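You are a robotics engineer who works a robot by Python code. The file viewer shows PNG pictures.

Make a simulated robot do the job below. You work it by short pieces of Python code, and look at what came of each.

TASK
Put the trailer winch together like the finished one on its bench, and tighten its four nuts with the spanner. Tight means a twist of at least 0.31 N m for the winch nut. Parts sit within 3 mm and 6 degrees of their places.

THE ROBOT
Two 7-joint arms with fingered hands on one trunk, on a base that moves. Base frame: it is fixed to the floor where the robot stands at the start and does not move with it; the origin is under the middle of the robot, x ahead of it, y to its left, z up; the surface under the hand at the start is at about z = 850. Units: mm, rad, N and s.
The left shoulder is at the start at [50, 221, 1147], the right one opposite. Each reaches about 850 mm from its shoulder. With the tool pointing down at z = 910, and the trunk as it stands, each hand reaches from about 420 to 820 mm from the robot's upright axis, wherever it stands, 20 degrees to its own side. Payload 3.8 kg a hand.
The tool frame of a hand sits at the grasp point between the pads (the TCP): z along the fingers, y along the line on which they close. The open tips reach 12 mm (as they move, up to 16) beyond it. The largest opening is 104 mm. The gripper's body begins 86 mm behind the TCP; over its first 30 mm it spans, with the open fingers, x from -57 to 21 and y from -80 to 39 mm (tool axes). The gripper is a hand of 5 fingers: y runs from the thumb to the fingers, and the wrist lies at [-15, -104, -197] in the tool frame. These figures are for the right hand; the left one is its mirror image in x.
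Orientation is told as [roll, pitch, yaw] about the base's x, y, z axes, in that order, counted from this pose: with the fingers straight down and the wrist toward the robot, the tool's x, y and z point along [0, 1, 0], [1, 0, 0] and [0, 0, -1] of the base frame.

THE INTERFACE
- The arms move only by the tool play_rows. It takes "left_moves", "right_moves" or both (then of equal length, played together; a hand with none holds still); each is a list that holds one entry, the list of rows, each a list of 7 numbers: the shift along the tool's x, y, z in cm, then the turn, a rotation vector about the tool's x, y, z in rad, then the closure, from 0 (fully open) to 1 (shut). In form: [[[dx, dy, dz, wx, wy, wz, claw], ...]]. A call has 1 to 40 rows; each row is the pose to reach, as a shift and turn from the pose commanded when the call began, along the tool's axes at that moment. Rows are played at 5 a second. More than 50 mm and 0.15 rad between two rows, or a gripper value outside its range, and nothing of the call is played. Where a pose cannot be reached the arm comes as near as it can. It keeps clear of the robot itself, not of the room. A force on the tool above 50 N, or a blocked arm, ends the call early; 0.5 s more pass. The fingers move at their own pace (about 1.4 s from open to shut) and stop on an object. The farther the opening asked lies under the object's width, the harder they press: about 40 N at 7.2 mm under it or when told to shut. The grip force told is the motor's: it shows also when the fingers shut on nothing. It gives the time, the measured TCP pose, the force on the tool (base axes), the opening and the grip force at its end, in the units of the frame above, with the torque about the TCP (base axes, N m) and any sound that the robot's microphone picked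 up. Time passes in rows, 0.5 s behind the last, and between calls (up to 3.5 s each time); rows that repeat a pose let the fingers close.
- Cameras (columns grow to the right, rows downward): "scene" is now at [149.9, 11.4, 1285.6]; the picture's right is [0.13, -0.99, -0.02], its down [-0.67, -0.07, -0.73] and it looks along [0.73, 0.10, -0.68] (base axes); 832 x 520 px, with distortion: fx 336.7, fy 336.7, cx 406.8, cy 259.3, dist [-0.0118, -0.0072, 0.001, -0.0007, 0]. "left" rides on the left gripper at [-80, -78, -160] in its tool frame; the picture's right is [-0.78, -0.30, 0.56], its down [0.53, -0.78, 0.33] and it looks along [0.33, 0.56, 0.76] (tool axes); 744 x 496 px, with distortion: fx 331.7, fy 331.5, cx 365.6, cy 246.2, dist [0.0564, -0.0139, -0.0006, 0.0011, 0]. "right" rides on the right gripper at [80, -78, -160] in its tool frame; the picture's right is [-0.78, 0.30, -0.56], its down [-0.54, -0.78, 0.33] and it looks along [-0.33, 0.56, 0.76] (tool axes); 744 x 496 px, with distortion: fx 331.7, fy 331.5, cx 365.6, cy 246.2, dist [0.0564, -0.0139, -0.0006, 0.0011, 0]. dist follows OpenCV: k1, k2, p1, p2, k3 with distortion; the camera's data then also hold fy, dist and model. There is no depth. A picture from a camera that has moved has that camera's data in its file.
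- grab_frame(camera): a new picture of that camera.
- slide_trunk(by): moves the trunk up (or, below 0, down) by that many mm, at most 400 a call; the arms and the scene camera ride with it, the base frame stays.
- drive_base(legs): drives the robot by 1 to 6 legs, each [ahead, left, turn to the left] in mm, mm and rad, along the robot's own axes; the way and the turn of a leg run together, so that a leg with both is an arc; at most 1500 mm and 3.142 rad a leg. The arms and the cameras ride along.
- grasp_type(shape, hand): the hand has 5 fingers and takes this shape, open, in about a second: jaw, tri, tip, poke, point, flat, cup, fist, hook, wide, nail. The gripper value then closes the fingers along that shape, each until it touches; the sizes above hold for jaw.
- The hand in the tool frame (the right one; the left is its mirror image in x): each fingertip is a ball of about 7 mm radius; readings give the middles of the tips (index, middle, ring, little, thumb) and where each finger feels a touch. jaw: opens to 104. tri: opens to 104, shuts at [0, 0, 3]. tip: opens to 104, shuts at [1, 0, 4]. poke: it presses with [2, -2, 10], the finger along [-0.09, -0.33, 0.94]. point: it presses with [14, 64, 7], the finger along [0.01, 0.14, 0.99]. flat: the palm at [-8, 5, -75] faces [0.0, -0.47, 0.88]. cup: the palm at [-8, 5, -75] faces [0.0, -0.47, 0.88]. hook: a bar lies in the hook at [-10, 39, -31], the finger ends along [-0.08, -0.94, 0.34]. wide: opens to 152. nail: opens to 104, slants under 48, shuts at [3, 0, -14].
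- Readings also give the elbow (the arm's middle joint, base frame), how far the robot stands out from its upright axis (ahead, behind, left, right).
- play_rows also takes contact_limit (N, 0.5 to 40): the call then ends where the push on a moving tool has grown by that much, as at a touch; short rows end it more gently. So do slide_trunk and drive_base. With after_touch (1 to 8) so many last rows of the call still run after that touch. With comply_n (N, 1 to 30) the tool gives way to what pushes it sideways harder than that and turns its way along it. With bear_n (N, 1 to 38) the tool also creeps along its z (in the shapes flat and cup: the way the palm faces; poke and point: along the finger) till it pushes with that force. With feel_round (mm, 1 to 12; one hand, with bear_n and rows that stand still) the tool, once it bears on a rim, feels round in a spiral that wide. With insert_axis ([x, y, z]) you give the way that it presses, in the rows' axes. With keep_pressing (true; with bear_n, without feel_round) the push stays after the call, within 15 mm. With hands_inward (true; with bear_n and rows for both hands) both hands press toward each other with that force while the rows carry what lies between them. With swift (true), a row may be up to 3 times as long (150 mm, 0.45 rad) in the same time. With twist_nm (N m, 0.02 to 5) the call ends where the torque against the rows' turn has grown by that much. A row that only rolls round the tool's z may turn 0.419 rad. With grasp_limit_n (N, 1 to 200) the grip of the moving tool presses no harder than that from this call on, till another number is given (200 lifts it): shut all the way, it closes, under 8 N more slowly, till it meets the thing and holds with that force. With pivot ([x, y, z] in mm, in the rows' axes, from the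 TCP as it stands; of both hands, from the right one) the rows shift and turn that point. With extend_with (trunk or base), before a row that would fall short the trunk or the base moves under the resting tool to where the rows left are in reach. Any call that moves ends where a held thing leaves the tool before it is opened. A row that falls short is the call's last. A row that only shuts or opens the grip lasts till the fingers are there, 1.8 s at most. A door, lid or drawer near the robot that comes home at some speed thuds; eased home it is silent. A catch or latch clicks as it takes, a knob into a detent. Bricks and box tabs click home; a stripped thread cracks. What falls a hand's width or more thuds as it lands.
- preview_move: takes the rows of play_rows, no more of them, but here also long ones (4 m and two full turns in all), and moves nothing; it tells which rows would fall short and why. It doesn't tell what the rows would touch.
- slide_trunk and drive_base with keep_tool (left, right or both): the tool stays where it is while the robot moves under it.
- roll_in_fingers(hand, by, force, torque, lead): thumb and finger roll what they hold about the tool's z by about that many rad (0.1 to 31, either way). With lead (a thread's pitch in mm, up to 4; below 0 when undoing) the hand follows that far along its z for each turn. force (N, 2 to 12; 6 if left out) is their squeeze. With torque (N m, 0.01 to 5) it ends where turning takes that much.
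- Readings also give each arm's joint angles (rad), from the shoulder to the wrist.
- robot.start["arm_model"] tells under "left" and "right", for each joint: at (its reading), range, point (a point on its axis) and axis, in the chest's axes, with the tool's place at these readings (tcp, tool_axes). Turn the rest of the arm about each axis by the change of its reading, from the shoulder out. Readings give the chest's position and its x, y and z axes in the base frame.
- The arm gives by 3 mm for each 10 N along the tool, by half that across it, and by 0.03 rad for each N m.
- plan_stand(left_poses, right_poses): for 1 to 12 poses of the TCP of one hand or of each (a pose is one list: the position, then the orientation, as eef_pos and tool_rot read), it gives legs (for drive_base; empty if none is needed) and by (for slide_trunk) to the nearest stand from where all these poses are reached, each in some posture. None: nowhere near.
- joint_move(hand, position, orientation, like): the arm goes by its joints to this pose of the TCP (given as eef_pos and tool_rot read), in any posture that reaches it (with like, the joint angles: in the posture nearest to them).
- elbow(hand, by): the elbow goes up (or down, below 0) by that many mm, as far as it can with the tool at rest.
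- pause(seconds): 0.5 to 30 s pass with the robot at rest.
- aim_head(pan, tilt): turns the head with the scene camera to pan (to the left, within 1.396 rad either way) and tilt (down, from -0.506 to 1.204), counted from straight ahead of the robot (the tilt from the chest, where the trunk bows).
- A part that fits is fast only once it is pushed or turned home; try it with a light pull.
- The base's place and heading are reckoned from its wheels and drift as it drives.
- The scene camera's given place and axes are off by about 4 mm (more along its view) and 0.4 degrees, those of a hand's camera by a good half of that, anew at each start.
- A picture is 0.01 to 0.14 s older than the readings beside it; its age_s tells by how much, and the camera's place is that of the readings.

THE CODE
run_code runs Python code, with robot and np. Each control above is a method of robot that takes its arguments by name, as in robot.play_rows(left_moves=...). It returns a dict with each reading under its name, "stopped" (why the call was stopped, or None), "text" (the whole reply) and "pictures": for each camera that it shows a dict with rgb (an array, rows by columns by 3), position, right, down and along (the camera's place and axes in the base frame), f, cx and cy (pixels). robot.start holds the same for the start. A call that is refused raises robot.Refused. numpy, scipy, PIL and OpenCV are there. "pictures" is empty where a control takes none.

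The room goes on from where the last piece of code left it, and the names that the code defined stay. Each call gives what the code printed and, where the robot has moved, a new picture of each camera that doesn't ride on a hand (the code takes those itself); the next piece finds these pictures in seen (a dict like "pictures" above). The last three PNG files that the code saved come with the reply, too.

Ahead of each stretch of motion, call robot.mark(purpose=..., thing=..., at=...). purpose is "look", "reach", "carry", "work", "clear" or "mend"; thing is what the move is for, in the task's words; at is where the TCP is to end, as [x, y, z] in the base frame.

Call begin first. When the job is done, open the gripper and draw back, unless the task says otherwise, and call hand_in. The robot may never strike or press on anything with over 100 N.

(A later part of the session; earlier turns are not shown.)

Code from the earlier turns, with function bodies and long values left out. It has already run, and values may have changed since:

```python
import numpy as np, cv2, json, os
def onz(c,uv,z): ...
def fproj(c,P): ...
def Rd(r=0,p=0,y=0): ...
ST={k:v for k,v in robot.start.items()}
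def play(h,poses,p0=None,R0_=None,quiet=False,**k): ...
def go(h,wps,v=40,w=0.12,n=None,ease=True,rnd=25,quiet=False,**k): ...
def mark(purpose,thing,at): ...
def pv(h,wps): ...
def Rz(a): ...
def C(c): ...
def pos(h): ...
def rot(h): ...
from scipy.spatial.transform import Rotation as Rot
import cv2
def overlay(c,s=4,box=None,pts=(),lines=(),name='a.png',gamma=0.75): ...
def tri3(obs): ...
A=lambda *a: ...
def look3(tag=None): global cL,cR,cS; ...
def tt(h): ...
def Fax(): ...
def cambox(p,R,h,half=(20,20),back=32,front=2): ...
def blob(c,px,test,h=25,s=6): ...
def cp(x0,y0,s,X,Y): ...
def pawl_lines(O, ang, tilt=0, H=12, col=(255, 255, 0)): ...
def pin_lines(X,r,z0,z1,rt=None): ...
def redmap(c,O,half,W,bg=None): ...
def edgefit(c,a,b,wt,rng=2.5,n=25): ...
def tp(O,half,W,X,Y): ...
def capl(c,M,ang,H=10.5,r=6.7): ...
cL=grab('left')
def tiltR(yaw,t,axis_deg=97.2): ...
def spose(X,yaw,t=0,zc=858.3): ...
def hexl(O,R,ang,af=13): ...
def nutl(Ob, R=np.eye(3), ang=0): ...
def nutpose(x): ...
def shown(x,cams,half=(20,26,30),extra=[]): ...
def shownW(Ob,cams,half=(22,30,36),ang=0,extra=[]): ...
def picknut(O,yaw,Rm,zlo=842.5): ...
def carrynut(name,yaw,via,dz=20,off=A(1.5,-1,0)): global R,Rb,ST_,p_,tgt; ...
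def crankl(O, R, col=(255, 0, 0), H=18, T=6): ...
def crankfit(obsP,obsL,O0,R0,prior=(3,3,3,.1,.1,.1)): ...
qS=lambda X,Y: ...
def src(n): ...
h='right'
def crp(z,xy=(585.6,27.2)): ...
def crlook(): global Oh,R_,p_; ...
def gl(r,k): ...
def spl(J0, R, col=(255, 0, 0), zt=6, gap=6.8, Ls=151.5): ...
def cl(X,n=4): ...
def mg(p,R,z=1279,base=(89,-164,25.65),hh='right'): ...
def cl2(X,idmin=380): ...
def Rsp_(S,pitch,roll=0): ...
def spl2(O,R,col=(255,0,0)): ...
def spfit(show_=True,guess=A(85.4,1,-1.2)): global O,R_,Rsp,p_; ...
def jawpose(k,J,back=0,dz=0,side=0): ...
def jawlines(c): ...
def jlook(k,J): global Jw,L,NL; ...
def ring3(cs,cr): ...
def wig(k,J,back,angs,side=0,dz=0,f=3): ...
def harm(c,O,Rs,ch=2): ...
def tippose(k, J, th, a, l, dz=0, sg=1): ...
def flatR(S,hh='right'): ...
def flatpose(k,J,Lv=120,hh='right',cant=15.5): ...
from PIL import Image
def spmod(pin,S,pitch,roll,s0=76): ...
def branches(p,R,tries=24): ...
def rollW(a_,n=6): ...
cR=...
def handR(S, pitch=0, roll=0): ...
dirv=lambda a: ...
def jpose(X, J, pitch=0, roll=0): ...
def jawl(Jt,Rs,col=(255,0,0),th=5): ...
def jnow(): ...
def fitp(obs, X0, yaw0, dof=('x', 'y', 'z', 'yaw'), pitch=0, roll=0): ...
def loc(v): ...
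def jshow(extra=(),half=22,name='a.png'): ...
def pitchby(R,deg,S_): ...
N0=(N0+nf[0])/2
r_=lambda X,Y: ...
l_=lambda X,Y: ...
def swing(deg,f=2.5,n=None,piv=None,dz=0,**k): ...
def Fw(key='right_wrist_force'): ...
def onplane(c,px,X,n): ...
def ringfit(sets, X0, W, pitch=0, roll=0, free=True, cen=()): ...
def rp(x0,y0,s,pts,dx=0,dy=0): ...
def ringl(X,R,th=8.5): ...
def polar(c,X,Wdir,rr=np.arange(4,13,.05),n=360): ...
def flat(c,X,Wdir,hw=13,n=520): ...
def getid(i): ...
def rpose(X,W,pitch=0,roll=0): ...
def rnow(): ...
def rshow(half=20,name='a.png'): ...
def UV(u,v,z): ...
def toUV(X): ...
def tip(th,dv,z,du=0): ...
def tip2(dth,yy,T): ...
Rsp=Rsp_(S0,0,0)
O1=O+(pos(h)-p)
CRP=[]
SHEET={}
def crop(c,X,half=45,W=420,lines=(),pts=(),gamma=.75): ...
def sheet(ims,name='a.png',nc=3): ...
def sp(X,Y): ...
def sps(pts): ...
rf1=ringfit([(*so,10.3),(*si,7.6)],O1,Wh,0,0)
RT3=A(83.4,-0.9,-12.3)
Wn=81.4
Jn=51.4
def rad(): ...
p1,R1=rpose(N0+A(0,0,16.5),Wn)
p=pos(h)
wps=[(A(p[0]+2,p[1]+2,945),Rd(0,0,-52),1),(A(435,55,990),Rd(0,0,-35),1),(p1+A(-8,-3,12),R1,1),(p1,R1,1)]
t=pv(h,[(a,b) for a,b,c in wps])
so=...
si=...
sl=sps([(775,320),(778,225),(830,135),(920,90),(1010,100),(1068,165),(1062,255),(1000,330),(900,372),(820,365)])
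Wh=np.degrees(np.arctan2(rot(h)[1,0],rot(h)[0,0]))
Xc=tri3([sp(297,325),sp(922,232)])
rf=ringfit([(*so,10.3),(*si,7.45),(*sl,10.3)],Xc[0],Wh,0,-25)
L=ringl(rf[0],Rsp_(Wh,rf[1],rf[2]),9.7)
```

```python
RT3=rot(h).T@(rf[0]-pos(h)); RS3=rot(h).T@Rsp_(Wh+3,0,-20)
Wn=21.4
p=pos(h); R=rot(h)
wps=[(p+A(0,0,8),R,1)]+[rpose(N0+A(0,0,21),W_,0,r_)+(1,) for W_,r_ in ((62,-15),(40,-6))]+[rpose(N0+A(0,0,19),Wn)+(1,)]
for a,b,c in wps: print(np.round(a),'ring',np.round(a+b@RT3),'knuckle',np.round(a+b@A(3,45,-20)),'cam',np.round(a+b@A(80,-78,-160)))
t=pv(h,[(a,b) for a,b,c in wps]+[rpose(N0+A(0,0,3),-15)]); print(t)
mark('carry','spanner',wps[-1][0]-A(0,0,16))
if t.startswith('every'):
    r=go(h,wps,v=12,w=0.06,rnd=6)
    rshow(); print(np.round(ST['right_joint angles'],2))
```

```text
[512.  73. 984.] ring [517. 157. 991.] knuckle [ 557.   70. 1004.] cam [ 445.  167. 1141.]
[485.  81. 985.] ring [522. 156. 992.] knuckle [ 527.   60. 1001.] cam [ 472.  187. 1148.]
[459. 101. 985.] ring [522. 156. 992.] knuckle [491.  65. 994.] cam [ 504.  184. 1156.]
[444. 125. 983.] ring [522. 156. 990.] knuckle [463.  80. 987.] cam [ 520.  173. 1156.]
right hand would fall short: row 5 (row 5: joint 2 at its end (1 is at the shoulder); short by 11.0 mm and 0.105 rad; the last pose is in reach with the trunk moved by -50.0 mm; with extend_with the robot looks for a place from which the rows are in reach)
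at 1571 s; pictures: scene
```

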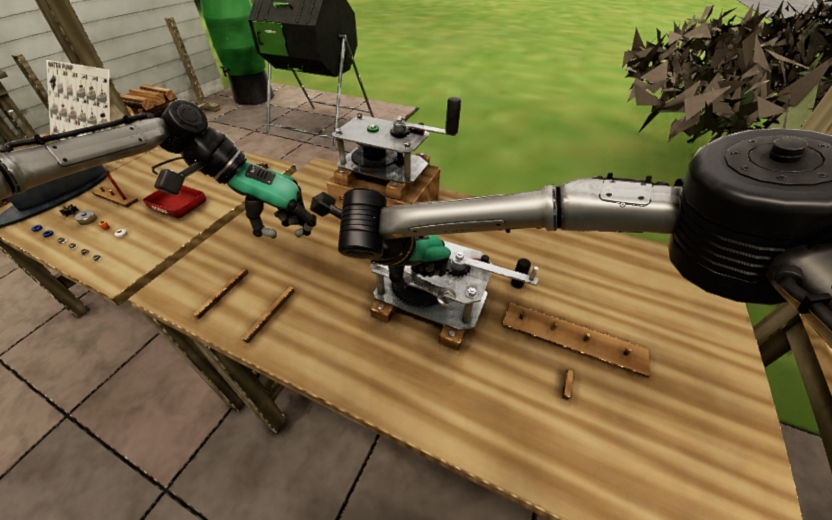

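```python
Wn=51.4
wps=[(p+A(0,0,8),R,1)]+[rpose(N0+A(0,0,21),W_,0,r_)+(1,) for W_,r_ in ((66,-11),)]+[rpose(N0+A(0,0,19),Wn)+(1,)]
for a,b,c in wps: print(np.round(a),'ring',np.round(a+b@RT3),'knuckle',toUV(a+b@A(3,45,-12)),'cam',np.round(a+b@A(80,-78,-160)))
t=pv(h,[(a,b) for a,b,c in wps]+[rpose(N0+A(0,0,3),W_) for W_ in (51,30,10)]); print(t)
mark('carry','spanner',wps[-1][0]-A(0,0,16))
if t.startswith('every'):
    r=go(h,wps,v=10,w=0.05,rnd=5)
    rshow(); print(np.round(ST['right_joint angles'],2))
```

```text
[512.  73. 984.] ring [517. 157. 991.] knuckle [-23.  -24.5 996.4] cam [ 445.  167. 1141.]
[490.  79. 985.] ring [522. 156. 992.] knuckle [-48.7 -30.8 990.1] cam [ 480.  179. 1152.]
[470.  90. 983.] ring [522. 156. 990.] knuckle [-73.7 -26.4 979. ] cam [ 512.  169. 1156.]
every row is in reach
right t 1575.2 pos [485.8, 100.0, 982.0] rot [ -2.2  19.4 -41. ] F [0.5, -0.8, -1.5] T [-0.01, -0.03, 0.02] w 5.8 g 4.8 stopped None
   | right_touch: [[4.7, 4.1, -11.6], -, -, -, [3.1, -9.4, -7.5]]
   | right joints allow a turn about the tool's z of: [1.047, -1.92]
[4.7, 4.1, -11.6] None [3.1, -9.4, -7.5] [4.8, 8.6, -13.9] [-8.7, -2.9, -56.8] [3.2, -13.2, -15.0]
model ring [ 0.83 -0.82 18.63] F [-0.4 -0.9 -1.5] rad (79.2, 53.4, -19.7)
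[ 1.5   0.06 -1.65  1.32 -1.83  1.72 -0.72]
at 1575 s; pictures: scene, a.png
```

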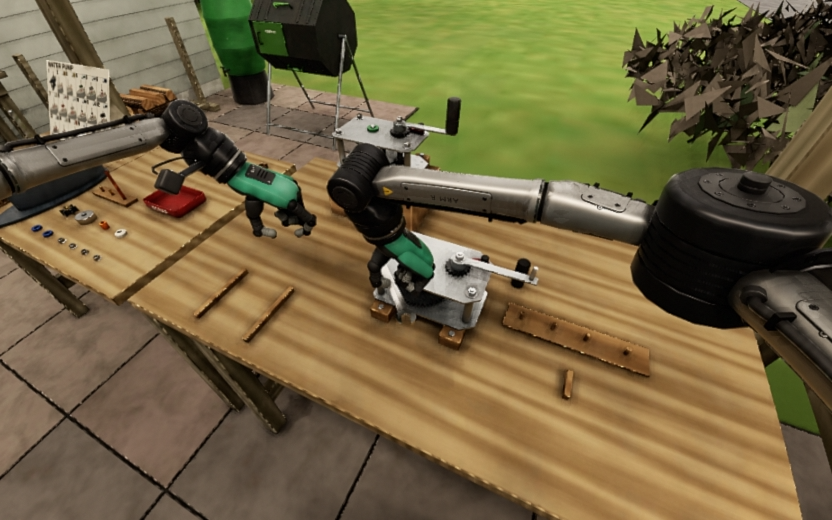

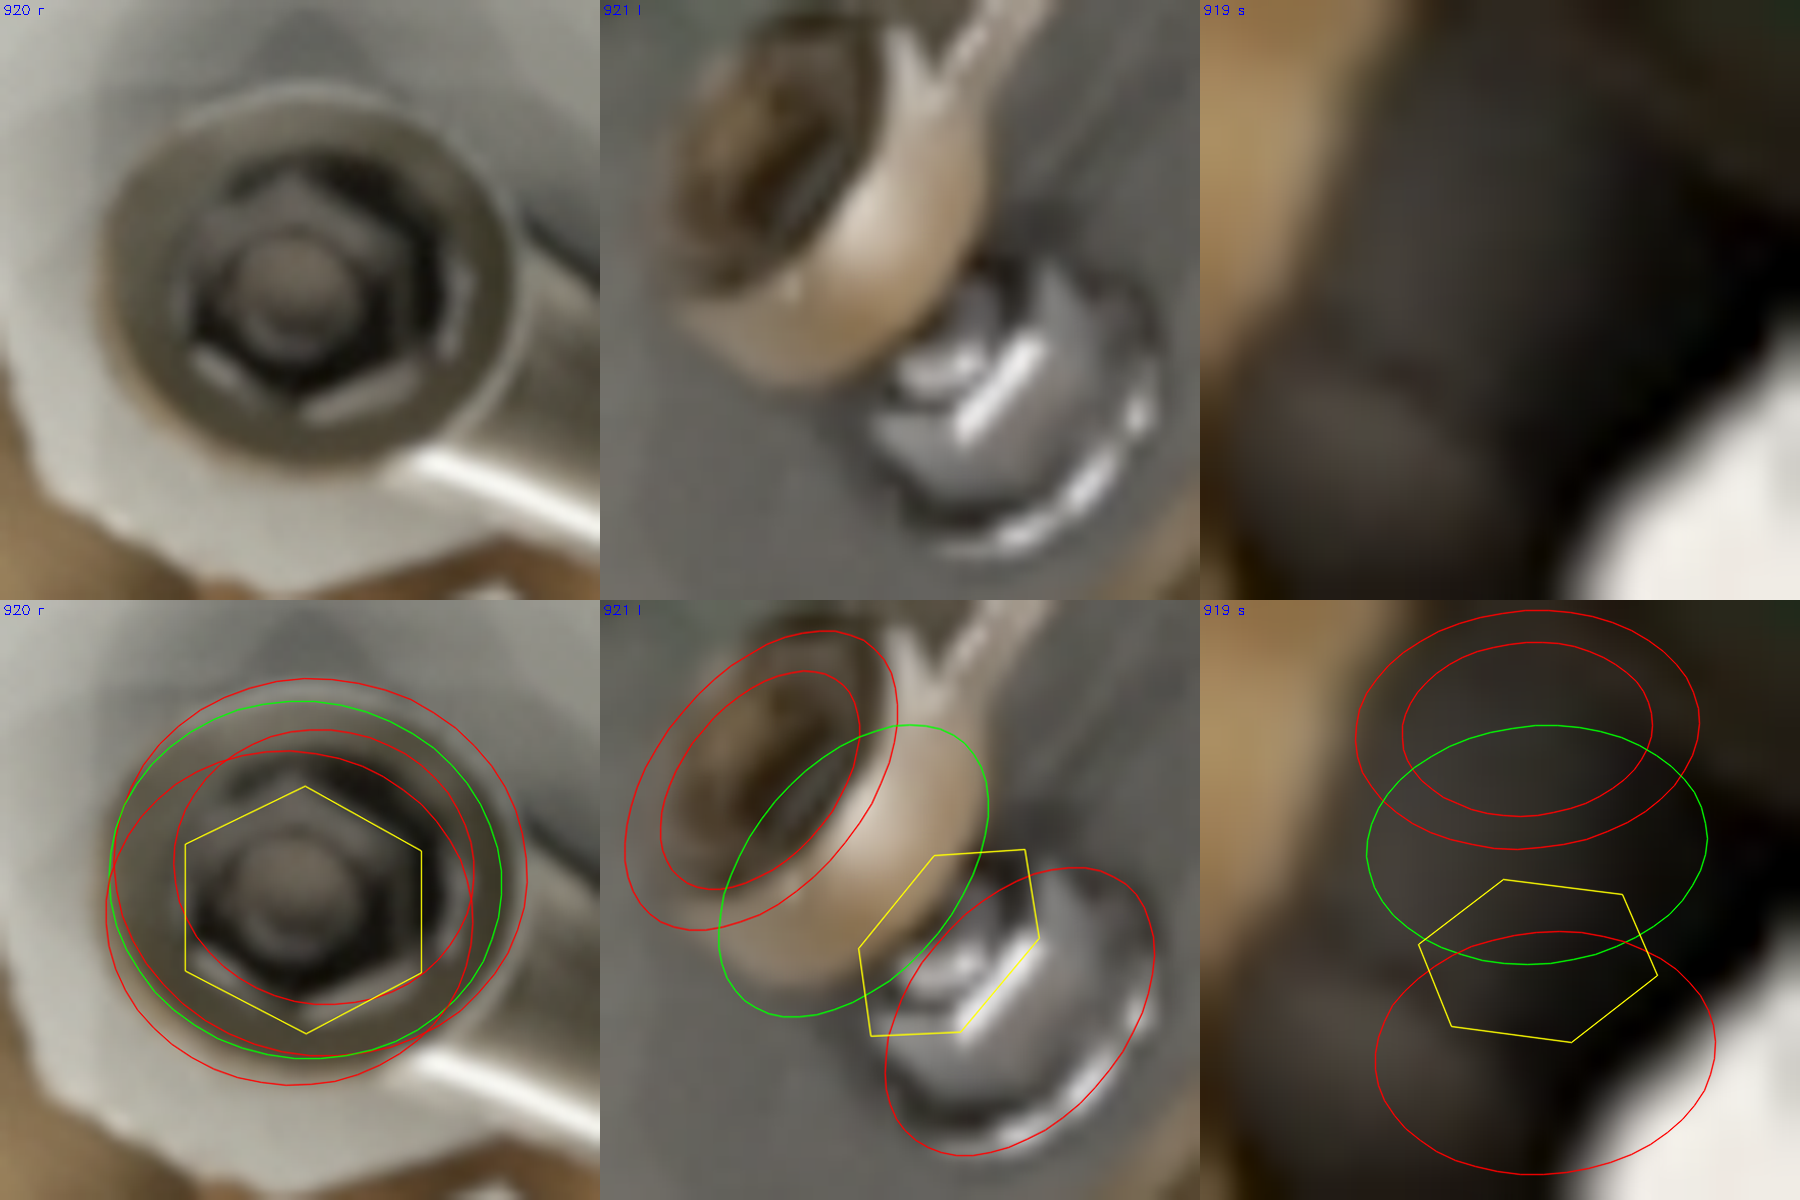

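```python
def offs(rpx,npx,zr=None):
    zr=rnow()[0][2] if zr is None else zr
    a=onz(*sp(*rpx),zr); b=onz(*sp(*npx),N0[2]); d=b-a; d[2]=0
    print('ring',np.round(a,1),'nut',np.round(b,1),'need',np.round(d,2),'along/left',np.round(Rz(np.radians(-rad()[1]))@d,2)); return d,a,b
print(tri3([sp(310,283),sp(770,150)]))
d,a,b=offs((310,283),(295,290))
RT3=rot(h).T@(a-pos(h)); N0=b.copy()
r=go(h,[(pos(h)+d+A(0,0,-7),rot(h),1)],v=2.5,contact_limit=2)
rshow()
```

```text
(array([521.79, 156.62, 991.57]), [1.0, 1.0])
ring [522.6 157.2 989.8] nut [523.4 156.4 971.2] need [ 0.85 -0.79  0.  ] along/left [-0.13 -1.15  0.  ]
right t 1576.3 pos [485.7, 98.7, 978.2] rot [ -2.4  19.3 -40.8] F [0.4, 0.3, -1.1] T [0.01, -0.01, 0.03] w 5.8 g 5.1 stopped None
   | right_touch: [[4.2, 4.3, -12.1], -, -, -, [3.2, -8.9, -7.0]]
   | right joints allow a turn about the tool's z of: [1.047, -1.92]
[4.2, 4.3, -12.1] None [3.2, -8.9, -7.0] [4.8, 8.6, -13.9] [-8.7, -2.9, -56.8] [3.2, -13.2, -15.0]
model ring [-0.95  0.84 14.5 ] F [ 0.5 -0.1 -1.1] rad (81.3, 53.3, -15.9)
at 1576 s; pictures: scene, a.png
```

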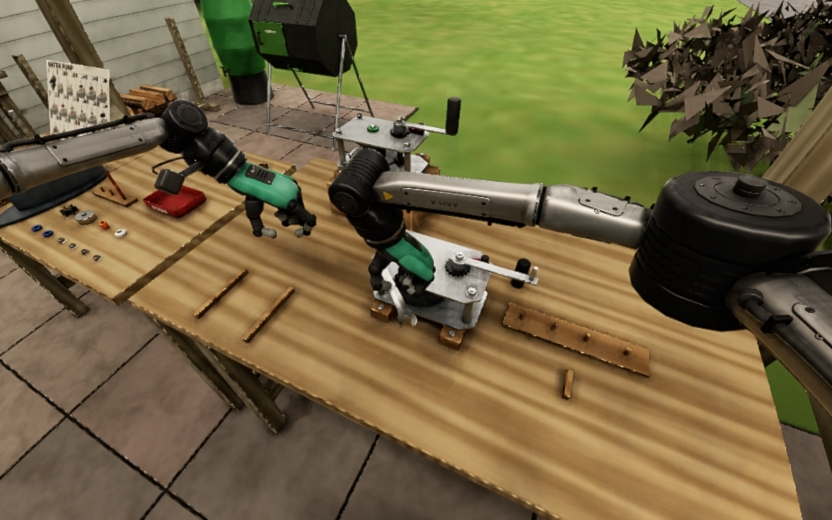

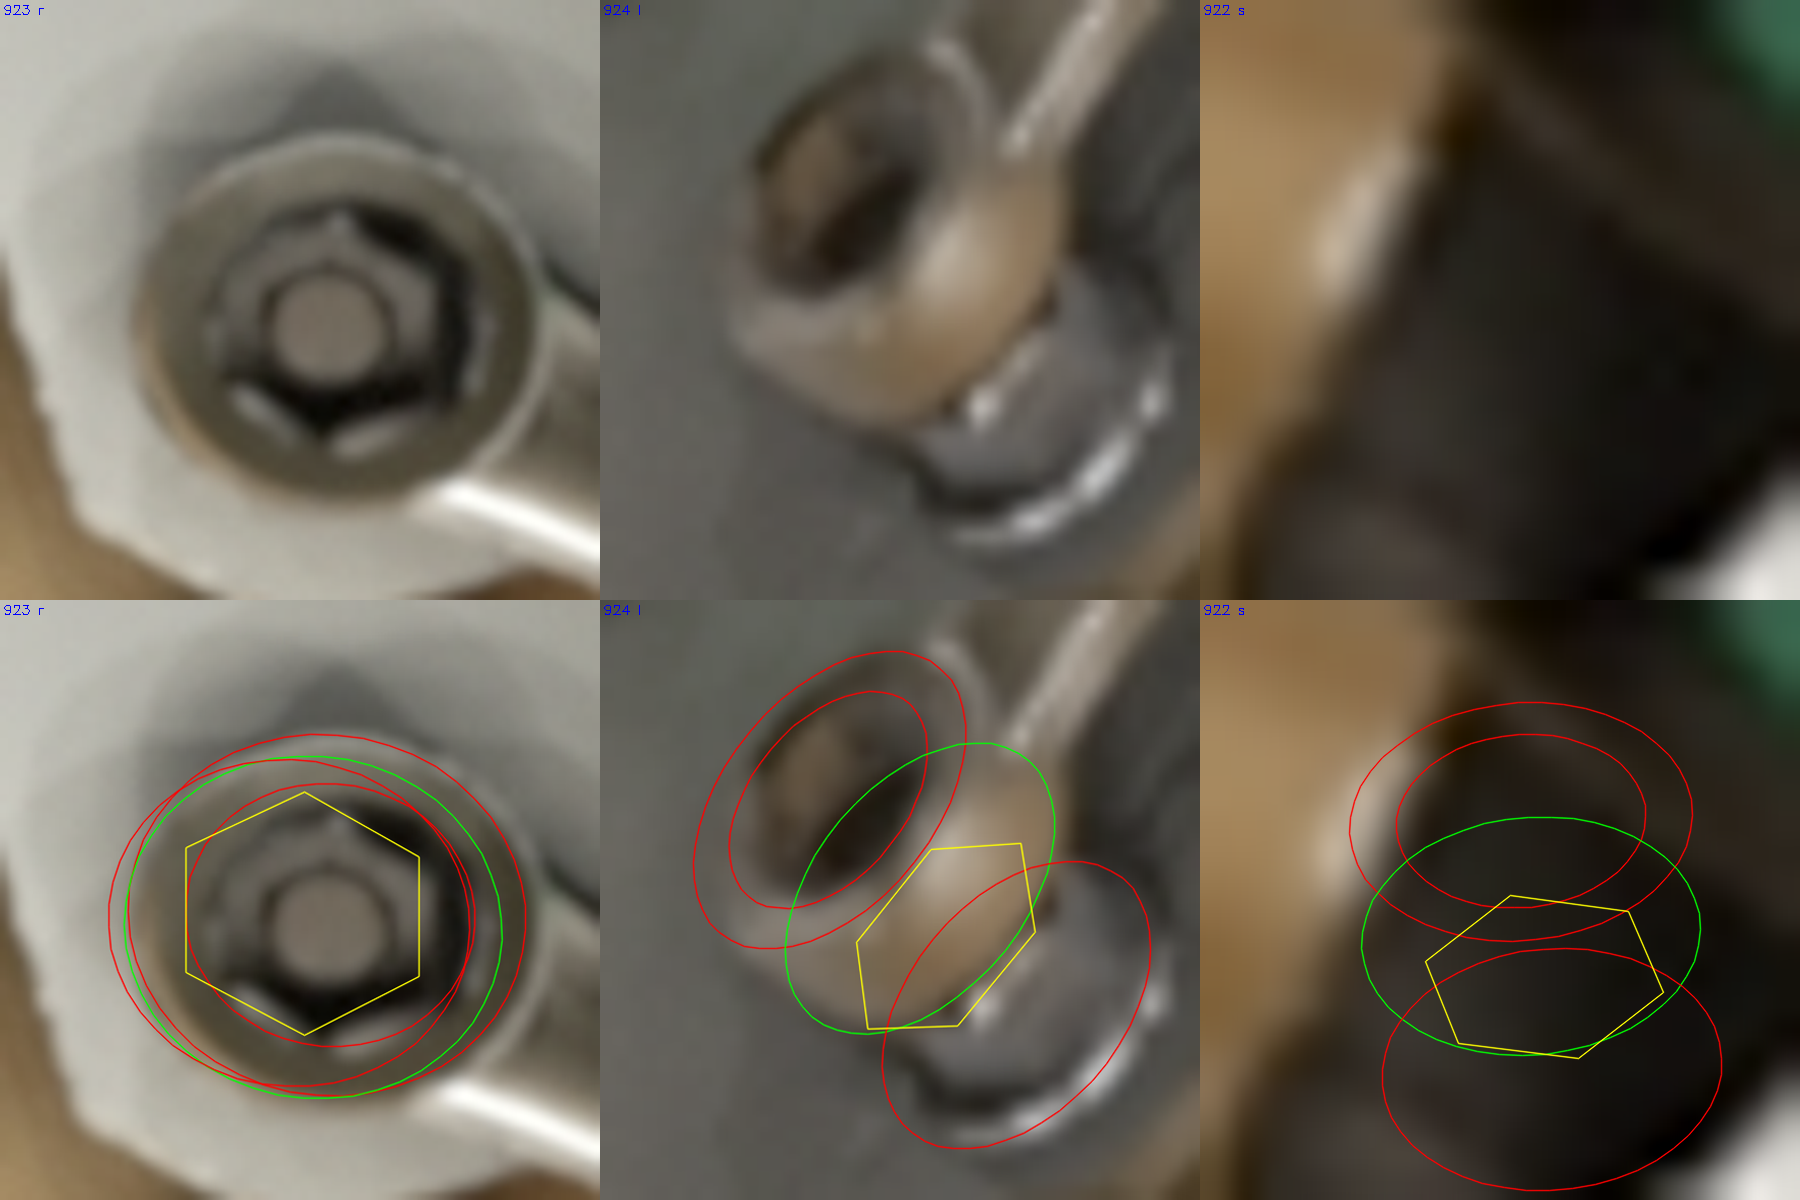

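```python
d,a,b=offs((341,324),(329,327),985)
r=go(h,[(pos(h)+d+A(0,0,-8),rot(h),1)],v=1.2,contact_limit=2)
rshow()
```

```text
ring [521.6 155.8 985. ] nut [522.4 155.2 971.2] need [ 0.75 -0.61  0.  ] along/left [-0.04 -0.97  0.  ]
right t 1578.3 pos [486.1, 98.6, 968.1] rot [ -2.3  19.3 -40.8] F [1.3, -0.1, -1.3] T [0.01, 0.0, 0.02] w 5.8 g 4.7 stopped None
   | right_touch: [[4.2, 4.5, -12.4], -, -, -, [3.2, -8.6, -7.2]]
   | right joints allow a turn about the tool's z of: [1.047, -1.92]
[4.2, 4.5, -12.4] None [3.2, -8.6, -7.2] [4.8, 8.6, -13.9] [-8.7, -2.9, -56.8] [3.2, -13.2, -15.0]
model ring [-0.81  0.42  4.56] F [ 0.7 -1.1 -1.3] rad (81.2, 53.6, -5.8)
at 1578 s; pictures: scene, a.png
```

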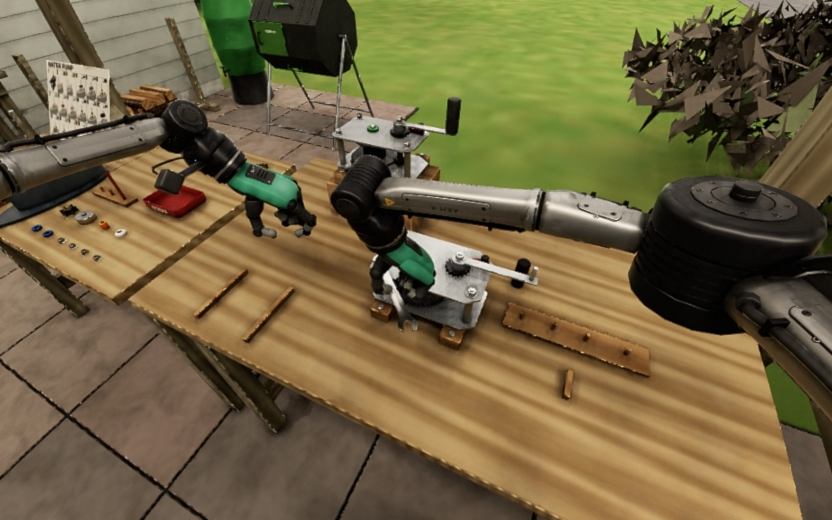

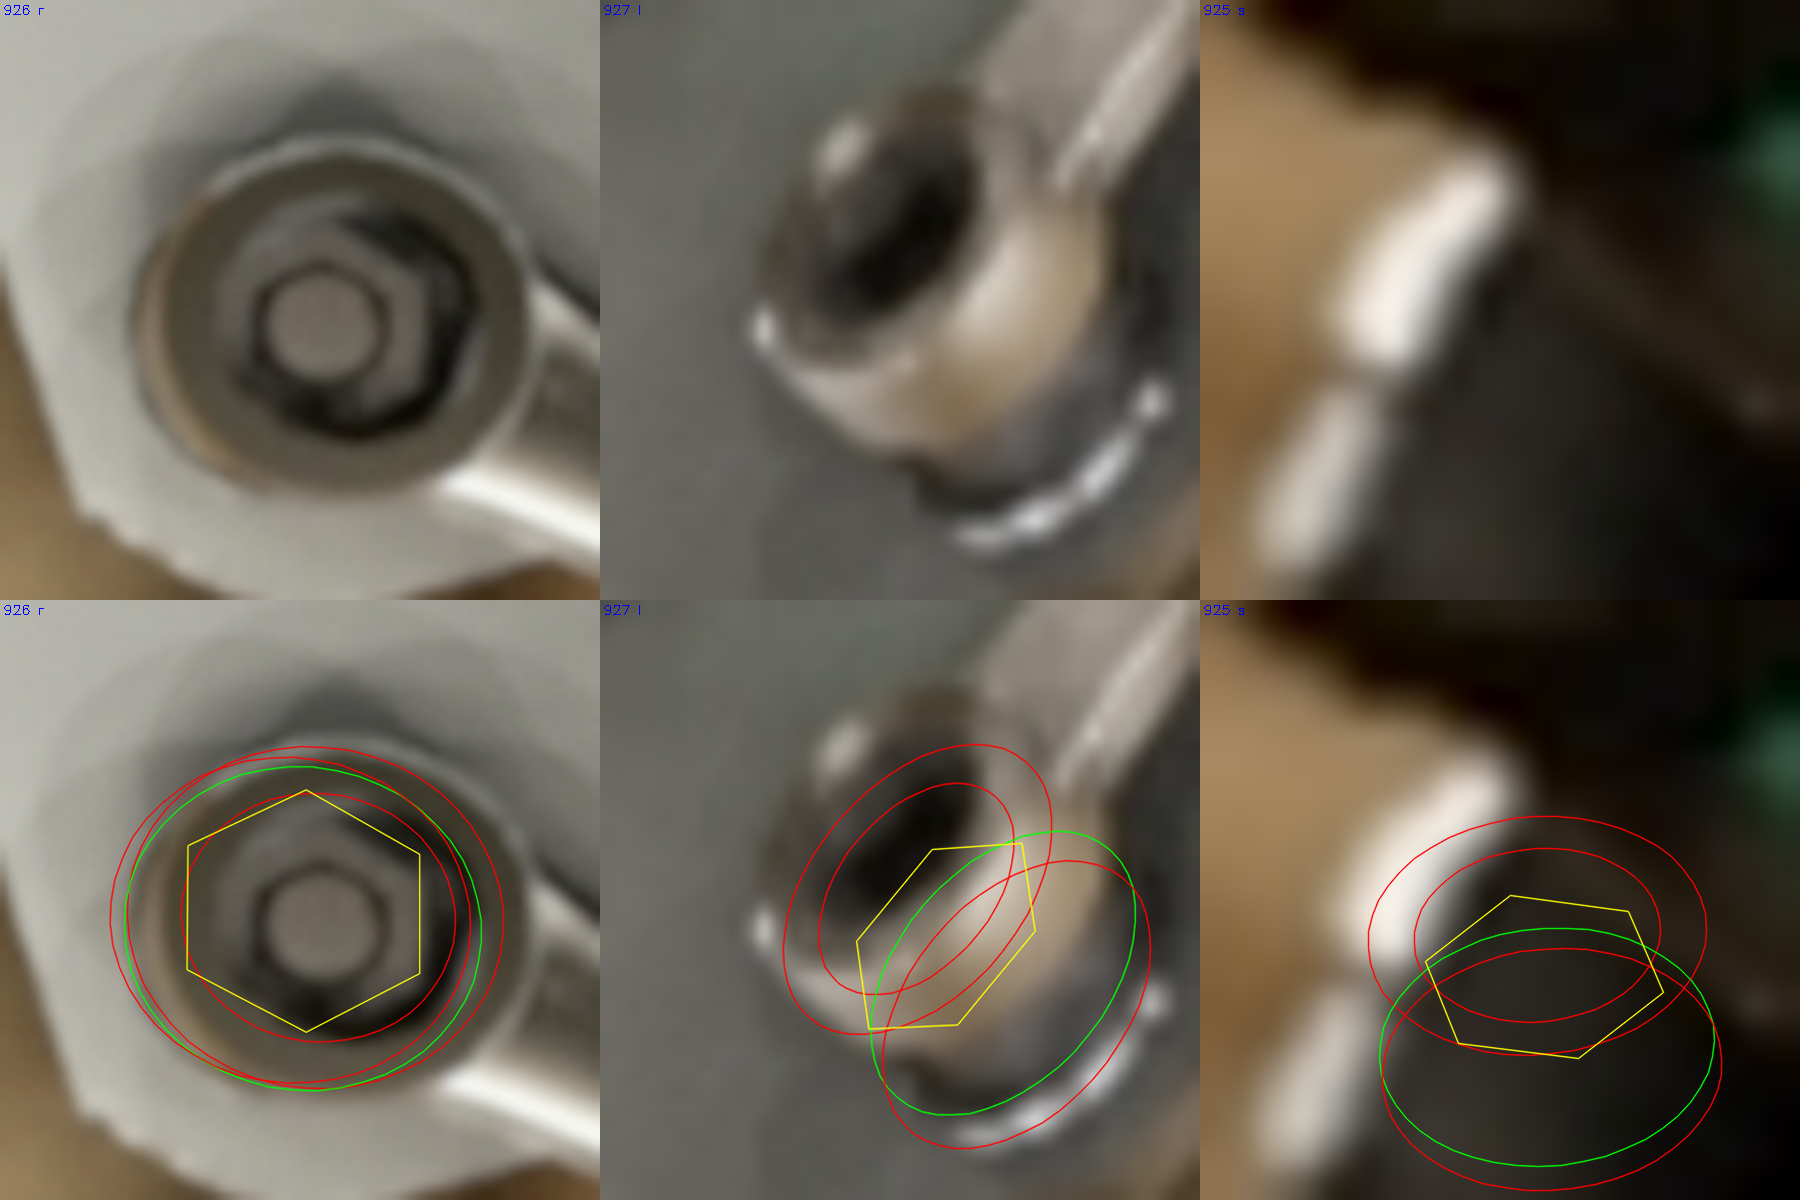

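```python
def rub(n=20,c=(0.8,0),a=(1.2,1.8),turns=2.5,yaw=4,yt=1.5,pitch=-6,dz=4,**k):
    p=pos(h); R=rot(h); W_=rad()[1]; pin=p+R@A(3.4,-1.6,-9); X=p+R@RT3
    rows=[]
    for i in range(n):
        f=(i+1)/n; e=min(1,f*3); am=np.sin(np.pi*f)**.6 if f<1 else 0; ph=2*np.pi*turns*f
        Rp=Rot.from_rotvec(dirv(W_-90)*np.radians(pitch*e)).as_matrix()
        p_=pin+Rp@(p-pin)+A(0,0,dz*e); R_=Rp@R
        Z=Rz(np.radians(yaw*am*np.sin(2*np.pi*yt*f)))
        p_=X+Z@(p_-X)+(c[0]*e+a[0]*am*np.cos(ph))*dirv(W_)+(c[1]*e+a[1]*am*np.sin(ph))*dirv(W_+90)
        rows.append((p_,Z@R_,1))
    return play(h,rows,**k)
mark('work','front left nut',pos(h))
r=rub()
rshow()
```

```text
right t 1582.7 pos [486.5, 98.7, 971.6] rot [ -8.5  18.7 -42.9] F [-0.5, 0.0, -0.2] T [-0.02, 0.0, 0.01] w 5.9 g 5.2 stopped None
   | right_touch: [[3.1, 3.9, -10.5], -, -, -, [0.6, -9.4, -7.0]]
   | right joints allow a turn about the tool's z of: [0.698, -2.094]
[3.1, 3.9, -10.5] None [0.6, -9.4, -7.0] [3.4, 9.2, -13.9] [-8.7, -2.9, -56.8] [4.3, -14.6, -14.4]
model ring [-0.16  0.02 -0.67] F [-0.3  0.4 -0.2] rad (79.9, 53.8, -8.9)
at 1583 s; pictures: scene, a.png
```

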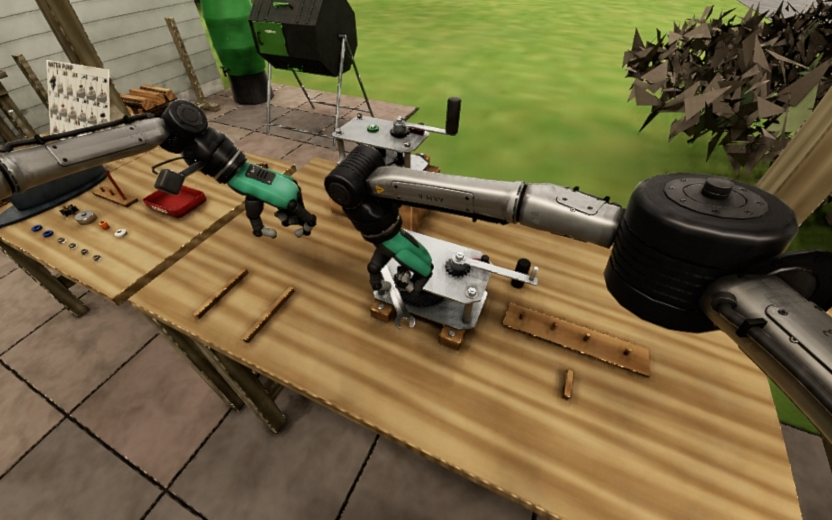

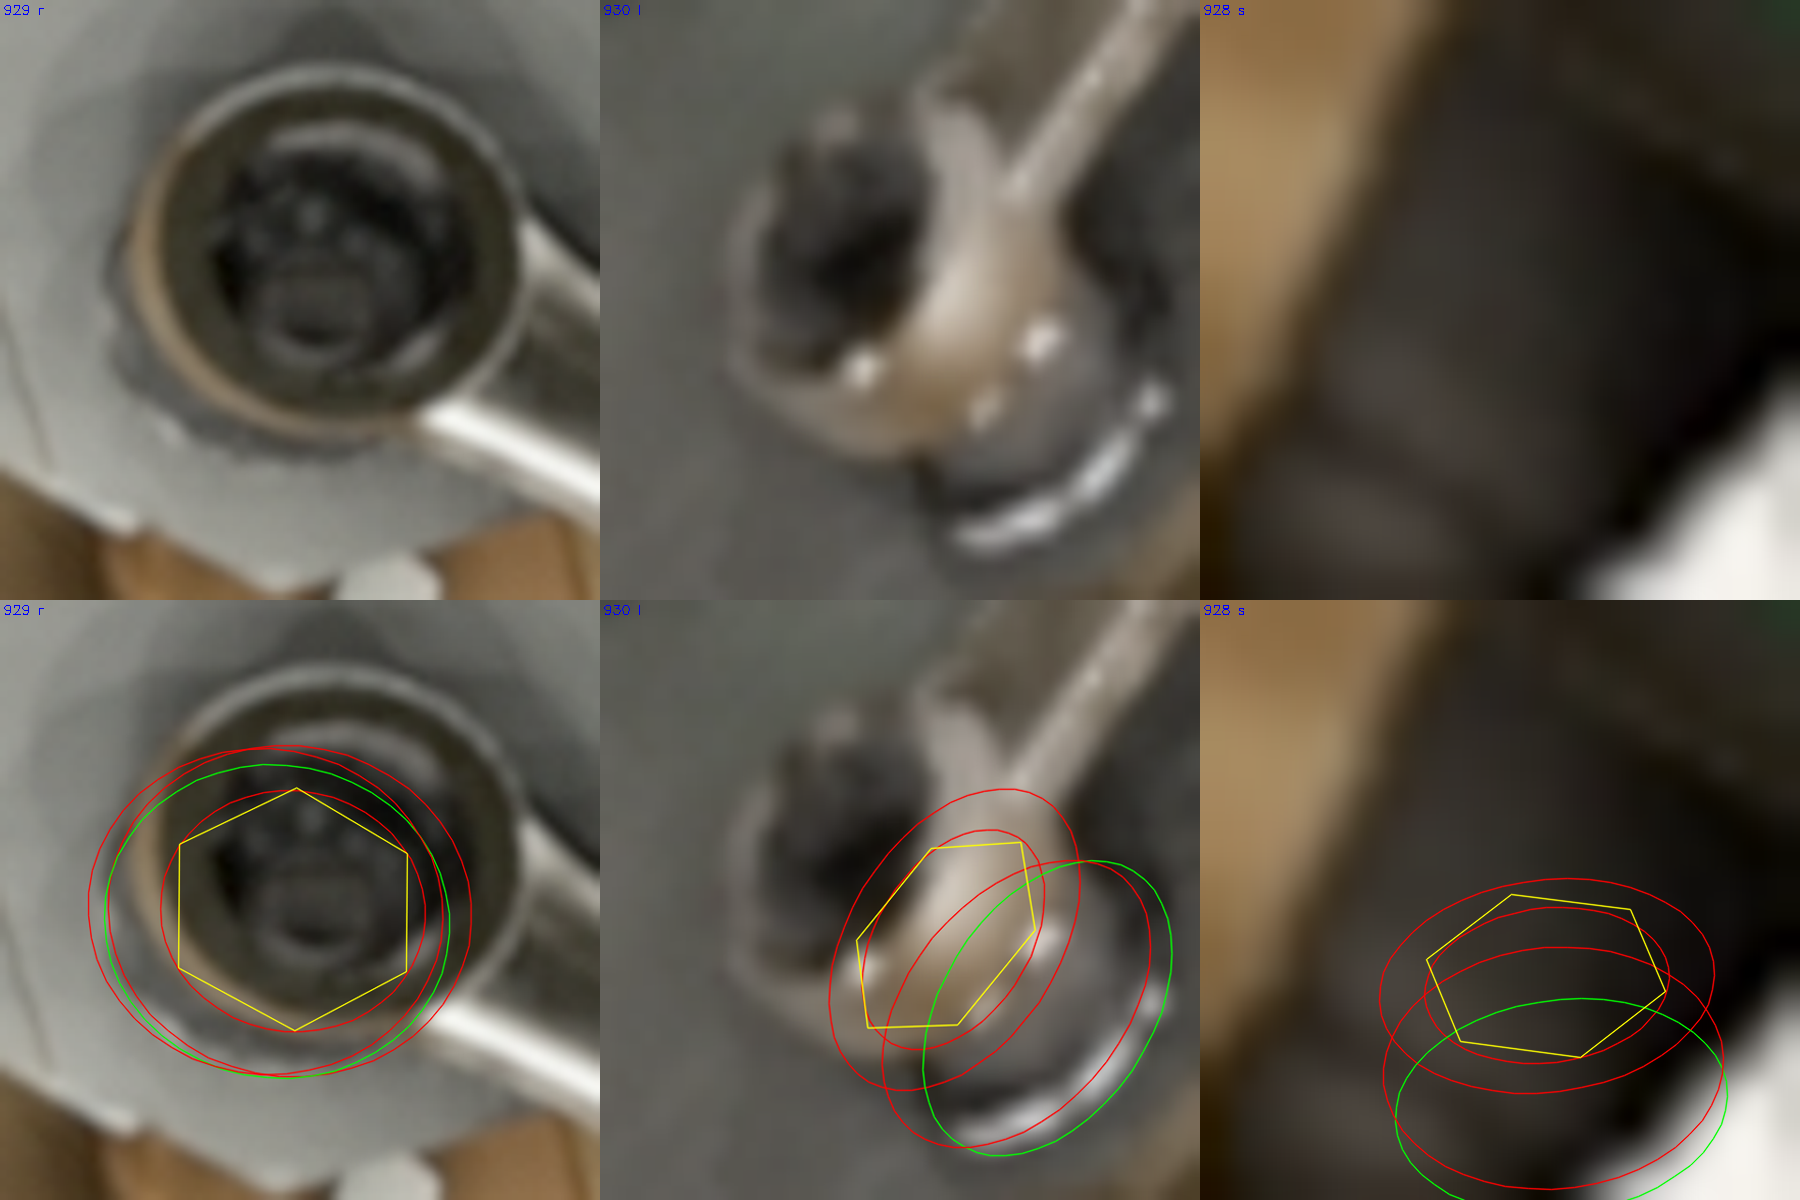

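```python
so=sps([(160,250),(180,165),(245,100),(335,80),(430,103),(500,170),(522,255),(500,340),(430,402),(345,420),(255,400),(188,340)])
sl=sps([(745,330),(752,230),(800,140),(870,92),(920,105),(935,190),(915,290),(860,365),(790,385)])
Wh=rad()[1]
Xc=tri3([sp(341,250),sp(840,238)]); print(Xc)
rf=ringfit([(*so,10.1),(*sl,10.1)],Xc[0],Wh,0,8); print(rf,rot(h).T@(rf[0]-pos(h)),rf[0]-N0)
L=ringl(rf[0],Rsp_(Wh,rf[1],rf[2]),9.7)
sheet([crop(cR,rf[0],20,600,L),crop(cL,rf[0],20,600,L),crop(cR,pos(h)+rot(h)@A(30,0,-9),65,600),crop(cL,pos(h)+rot(h)@A(0,0,-9),100,600)],'a.png',2)
```

```text
(array([526.33, 154.56, 979.58]), [0.4, 0.4])
(array([526.58, 154.55, 979.5 ]), np.float64(-12.0), np.float64(5.1), 0.47) [ 83.01  -7.93 -18.19] [ 3.17 -1.88  8.33]
at 1583 s; pictures: a.png
```

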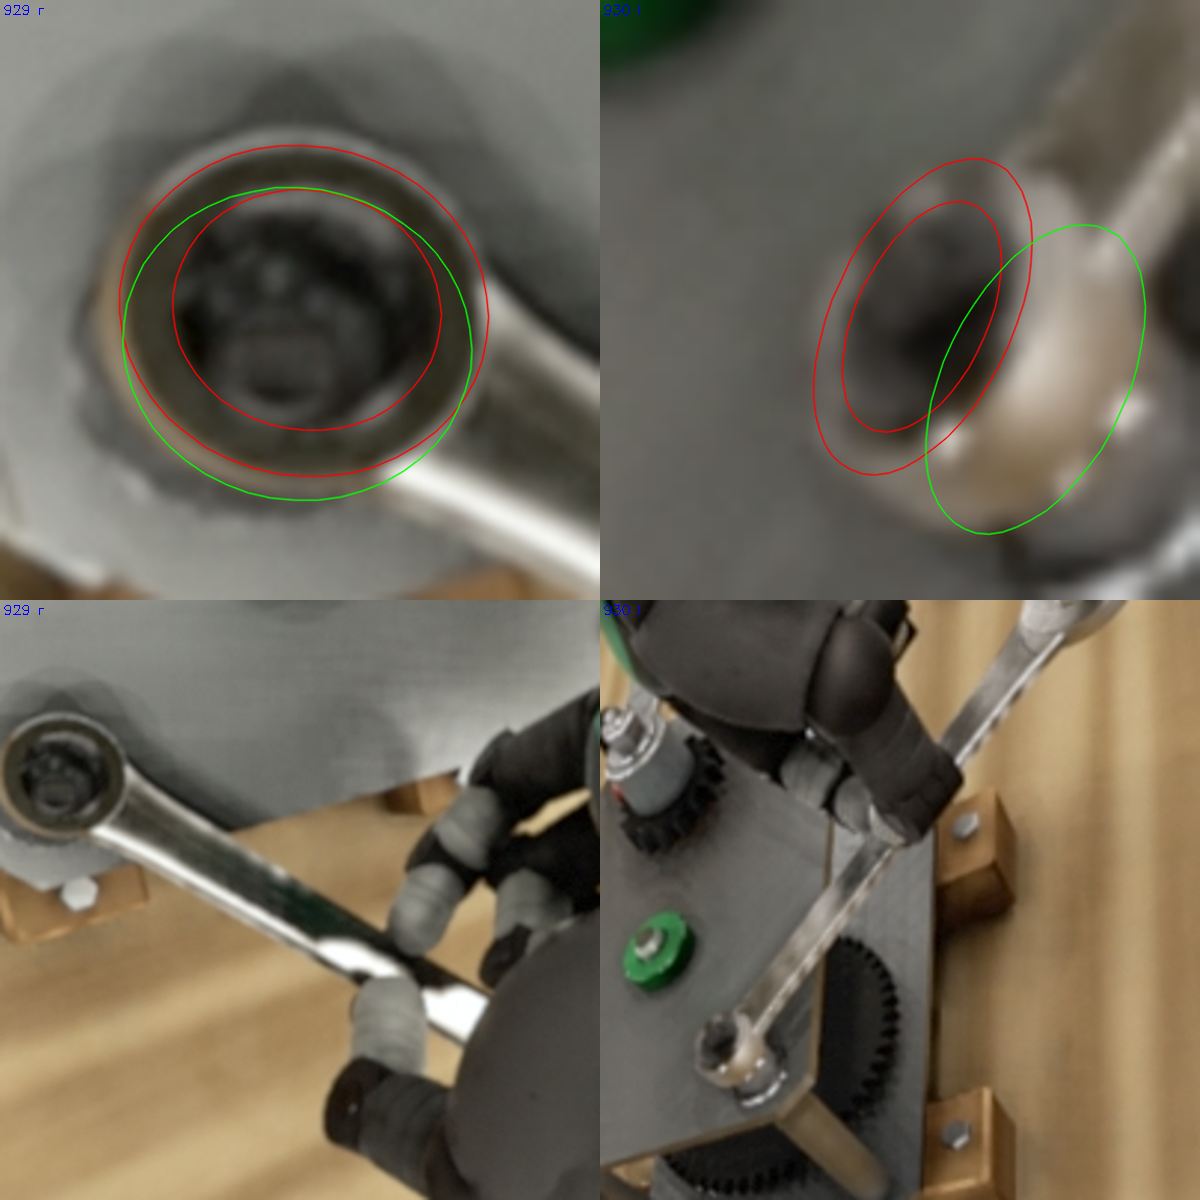

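```python
def mv(al=0,lf=0,dz=0,roll=0,pitch=0,yaw=0,v=1.2,w=0.02,**k):
    # small move of the held spanner: shift (along,left,up); roll about the shank, pitch about the pinch, yaw about the ring
    p=pos(h); R=rot(h); W_=rad()[1]; pin=p+R@A(3.4,-1.6,-9)
    Rp=Rot.from_rotvec(dirv(W_-90)*np.radians(pitch)).as_matrix()@Rot.from_rotvec(dirv(W_)*np.radians(roll)).as_matrix()
    p_=pin+Rp@(p-pin); Z=Rz(np.radians(yaw)); p_=N0+Z@(p_-N0)+al*dirv(W_)+lf*dirv(W_+90)+A(0,0,dz)
    return go(h,[(p_,Z@Rp@R,1)],v=v,w=w,quiet=True,**k)
def rs2(half=16,name='a.png'):
    look3(); Xm=N0+A(0,0,4)
    sheet([crop(cR,Xm,half,700,gamma=.6),crop(cL,Xm,half+3,700)],name,2)
    f=ST['right_fingertips']; print(tt(h),f[0],f[4],'F',Fw(),'rad',rad(),'w',ST['right_gripper_width'])
r=mv(lf=4.5,al=0.3)
rs2()
```

```text
[3.8, 3.9, -11.2] None [2.5, -8.9, -7.5] [3.4, 9.2, -13.9] [4.3, -14.6, -14.4] F [-0.5 -0.3 -1.1] rad (80.7, 50.8, -10.0) w 5.9
at 1584 s; pictures: scene, a.png
```

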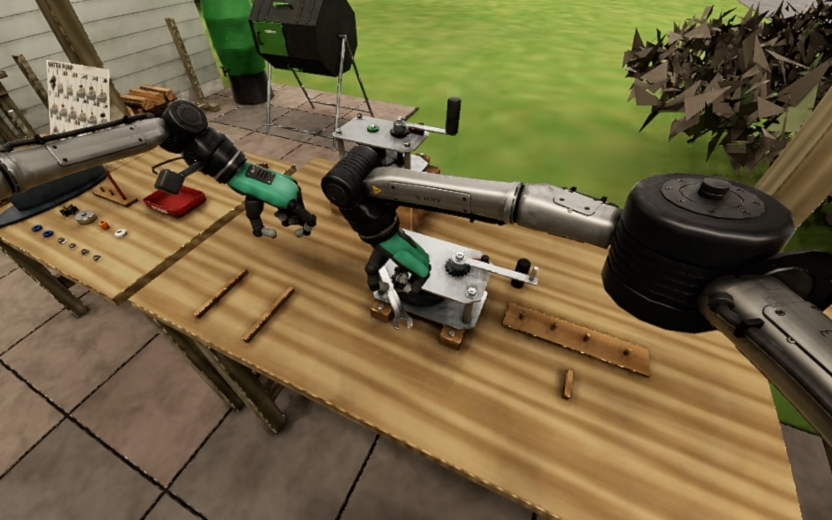

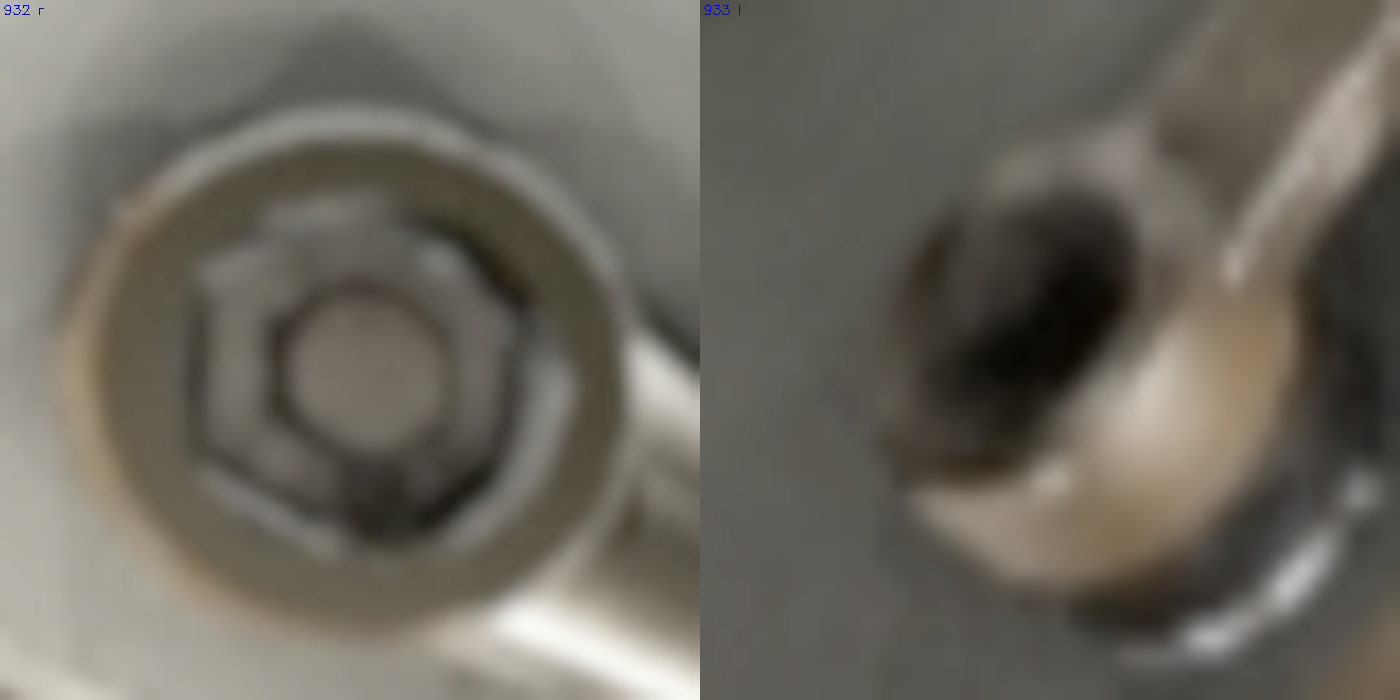

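```python
so=sps([(98,375),(120,270),(200,180),(330,138),(460,160),(570,250),(622,375),(595,490),(500,585),(370,618),(240,585),(135,490)])
sl=sps([(885,440),(895,310),(965,190),(1070,135),(1160,150),(1195,225),(1150,340),(1070,435),(960,490)])
Xc=tri3([sp(360,378),sp(1040,312)]); print(Xc)
rf=ringfit([(*so,10.0),(*sl,10.0)],Xc[0],rad()[1],0,0); print(rf,rot(h).T@(rf[0]-pos(h)))
Nr=onz(*sp(365,368),N0[2]+2); print(Nr, Rz(np.radians(-51))@(rf[0]-Nr),rf[0][2]-N0[2])
Rr=Rsp_(rad()[1],rf[1],rf[2])
L=ringl(rf[0],Rr,9.5)+nutl(N0-A(0,0,9),ang=Jn+30)[0:2]
sheet([crop(cR,N0+A(0,0,4),16,700,L),crop(cL,N0+A(0,0,4),19,700,L)],'a.png',2)
```

```text
(array([522.17, 156.82, 979.28]), [0.9, 0.9])
(array([522.55, 157.12, 979.87]), np.float64(-1.0), np.float64(3.2), 0.7) [ 83.43  -8.28 -17.26]
[523.18 156.11 973.17] [0.39 1.12 6.7 ] 8.702513904788475
at 1584 s; pictures: a.png
```

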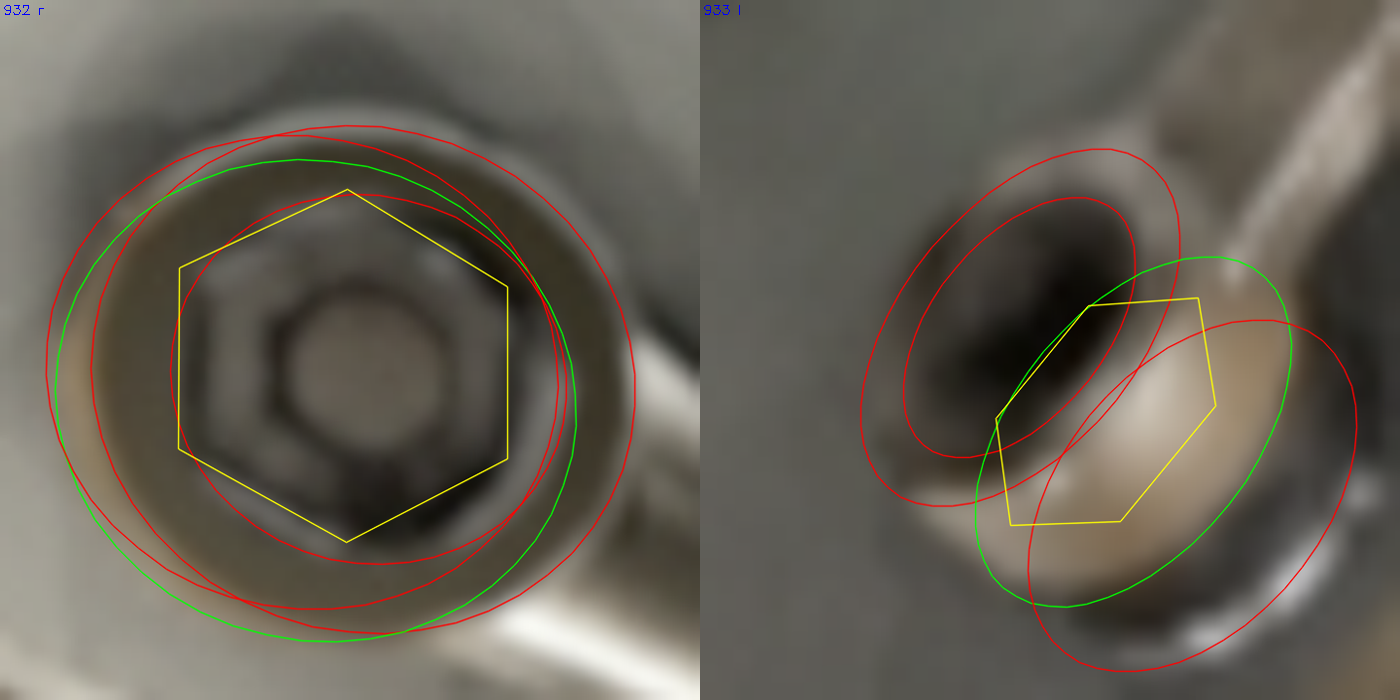

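```python
def raster(c0=(0,0),c1=(0,-3),a=1.0,n=24,per=6,yaw=0,yper=8,dz=0,pitch=0,**k):
    p=pos(h); R=rot(h); W_=rad()[1]; pin=p+R@A(3.4,-1.6,-9); rows=[]
    for i in range(n):
        f=(i+1)/n
        Rp=Rot.from_rotvec(dirv(W_-90)*np.radians(pitch*f)).as_matrix(); p_=pin+Rp@(p-pin)
        Z=Rz(np.radians(yaw*np.sin(2*np.pi*(i+1)/yper)))
        e=min(1,f*6)
        al=c0[0]*e+(c1[0]-c0[0])*f+a*np.sin(2*np.pi*(i+1)/per); lf=c0[1]*e+(c1[1]-c0[1])*f
        rows.append((N0+Z@(p_-N0)+al*dirv(W_)+lf*dirv(W_+90)+A(0,0,dz*f),Z@Rp@R,1))
    return play(h,rows,quiet=True,**k)
r=raster((-0.4,-0.5),(-0.4,-2.8),a=0.9,pitch=-3)
rs2()
```

```text
[3.8, 3.9, -11.2] None [2.5, -8.9, -7.5] [4.2, 4.7, -13.0] [2.5, -7.9, -15.1] F [-0.3  0.7 -0.5] rad (81.1, 51.4, -10.7) w 0.0
at 1586 s; pictures: scene, a.png
```

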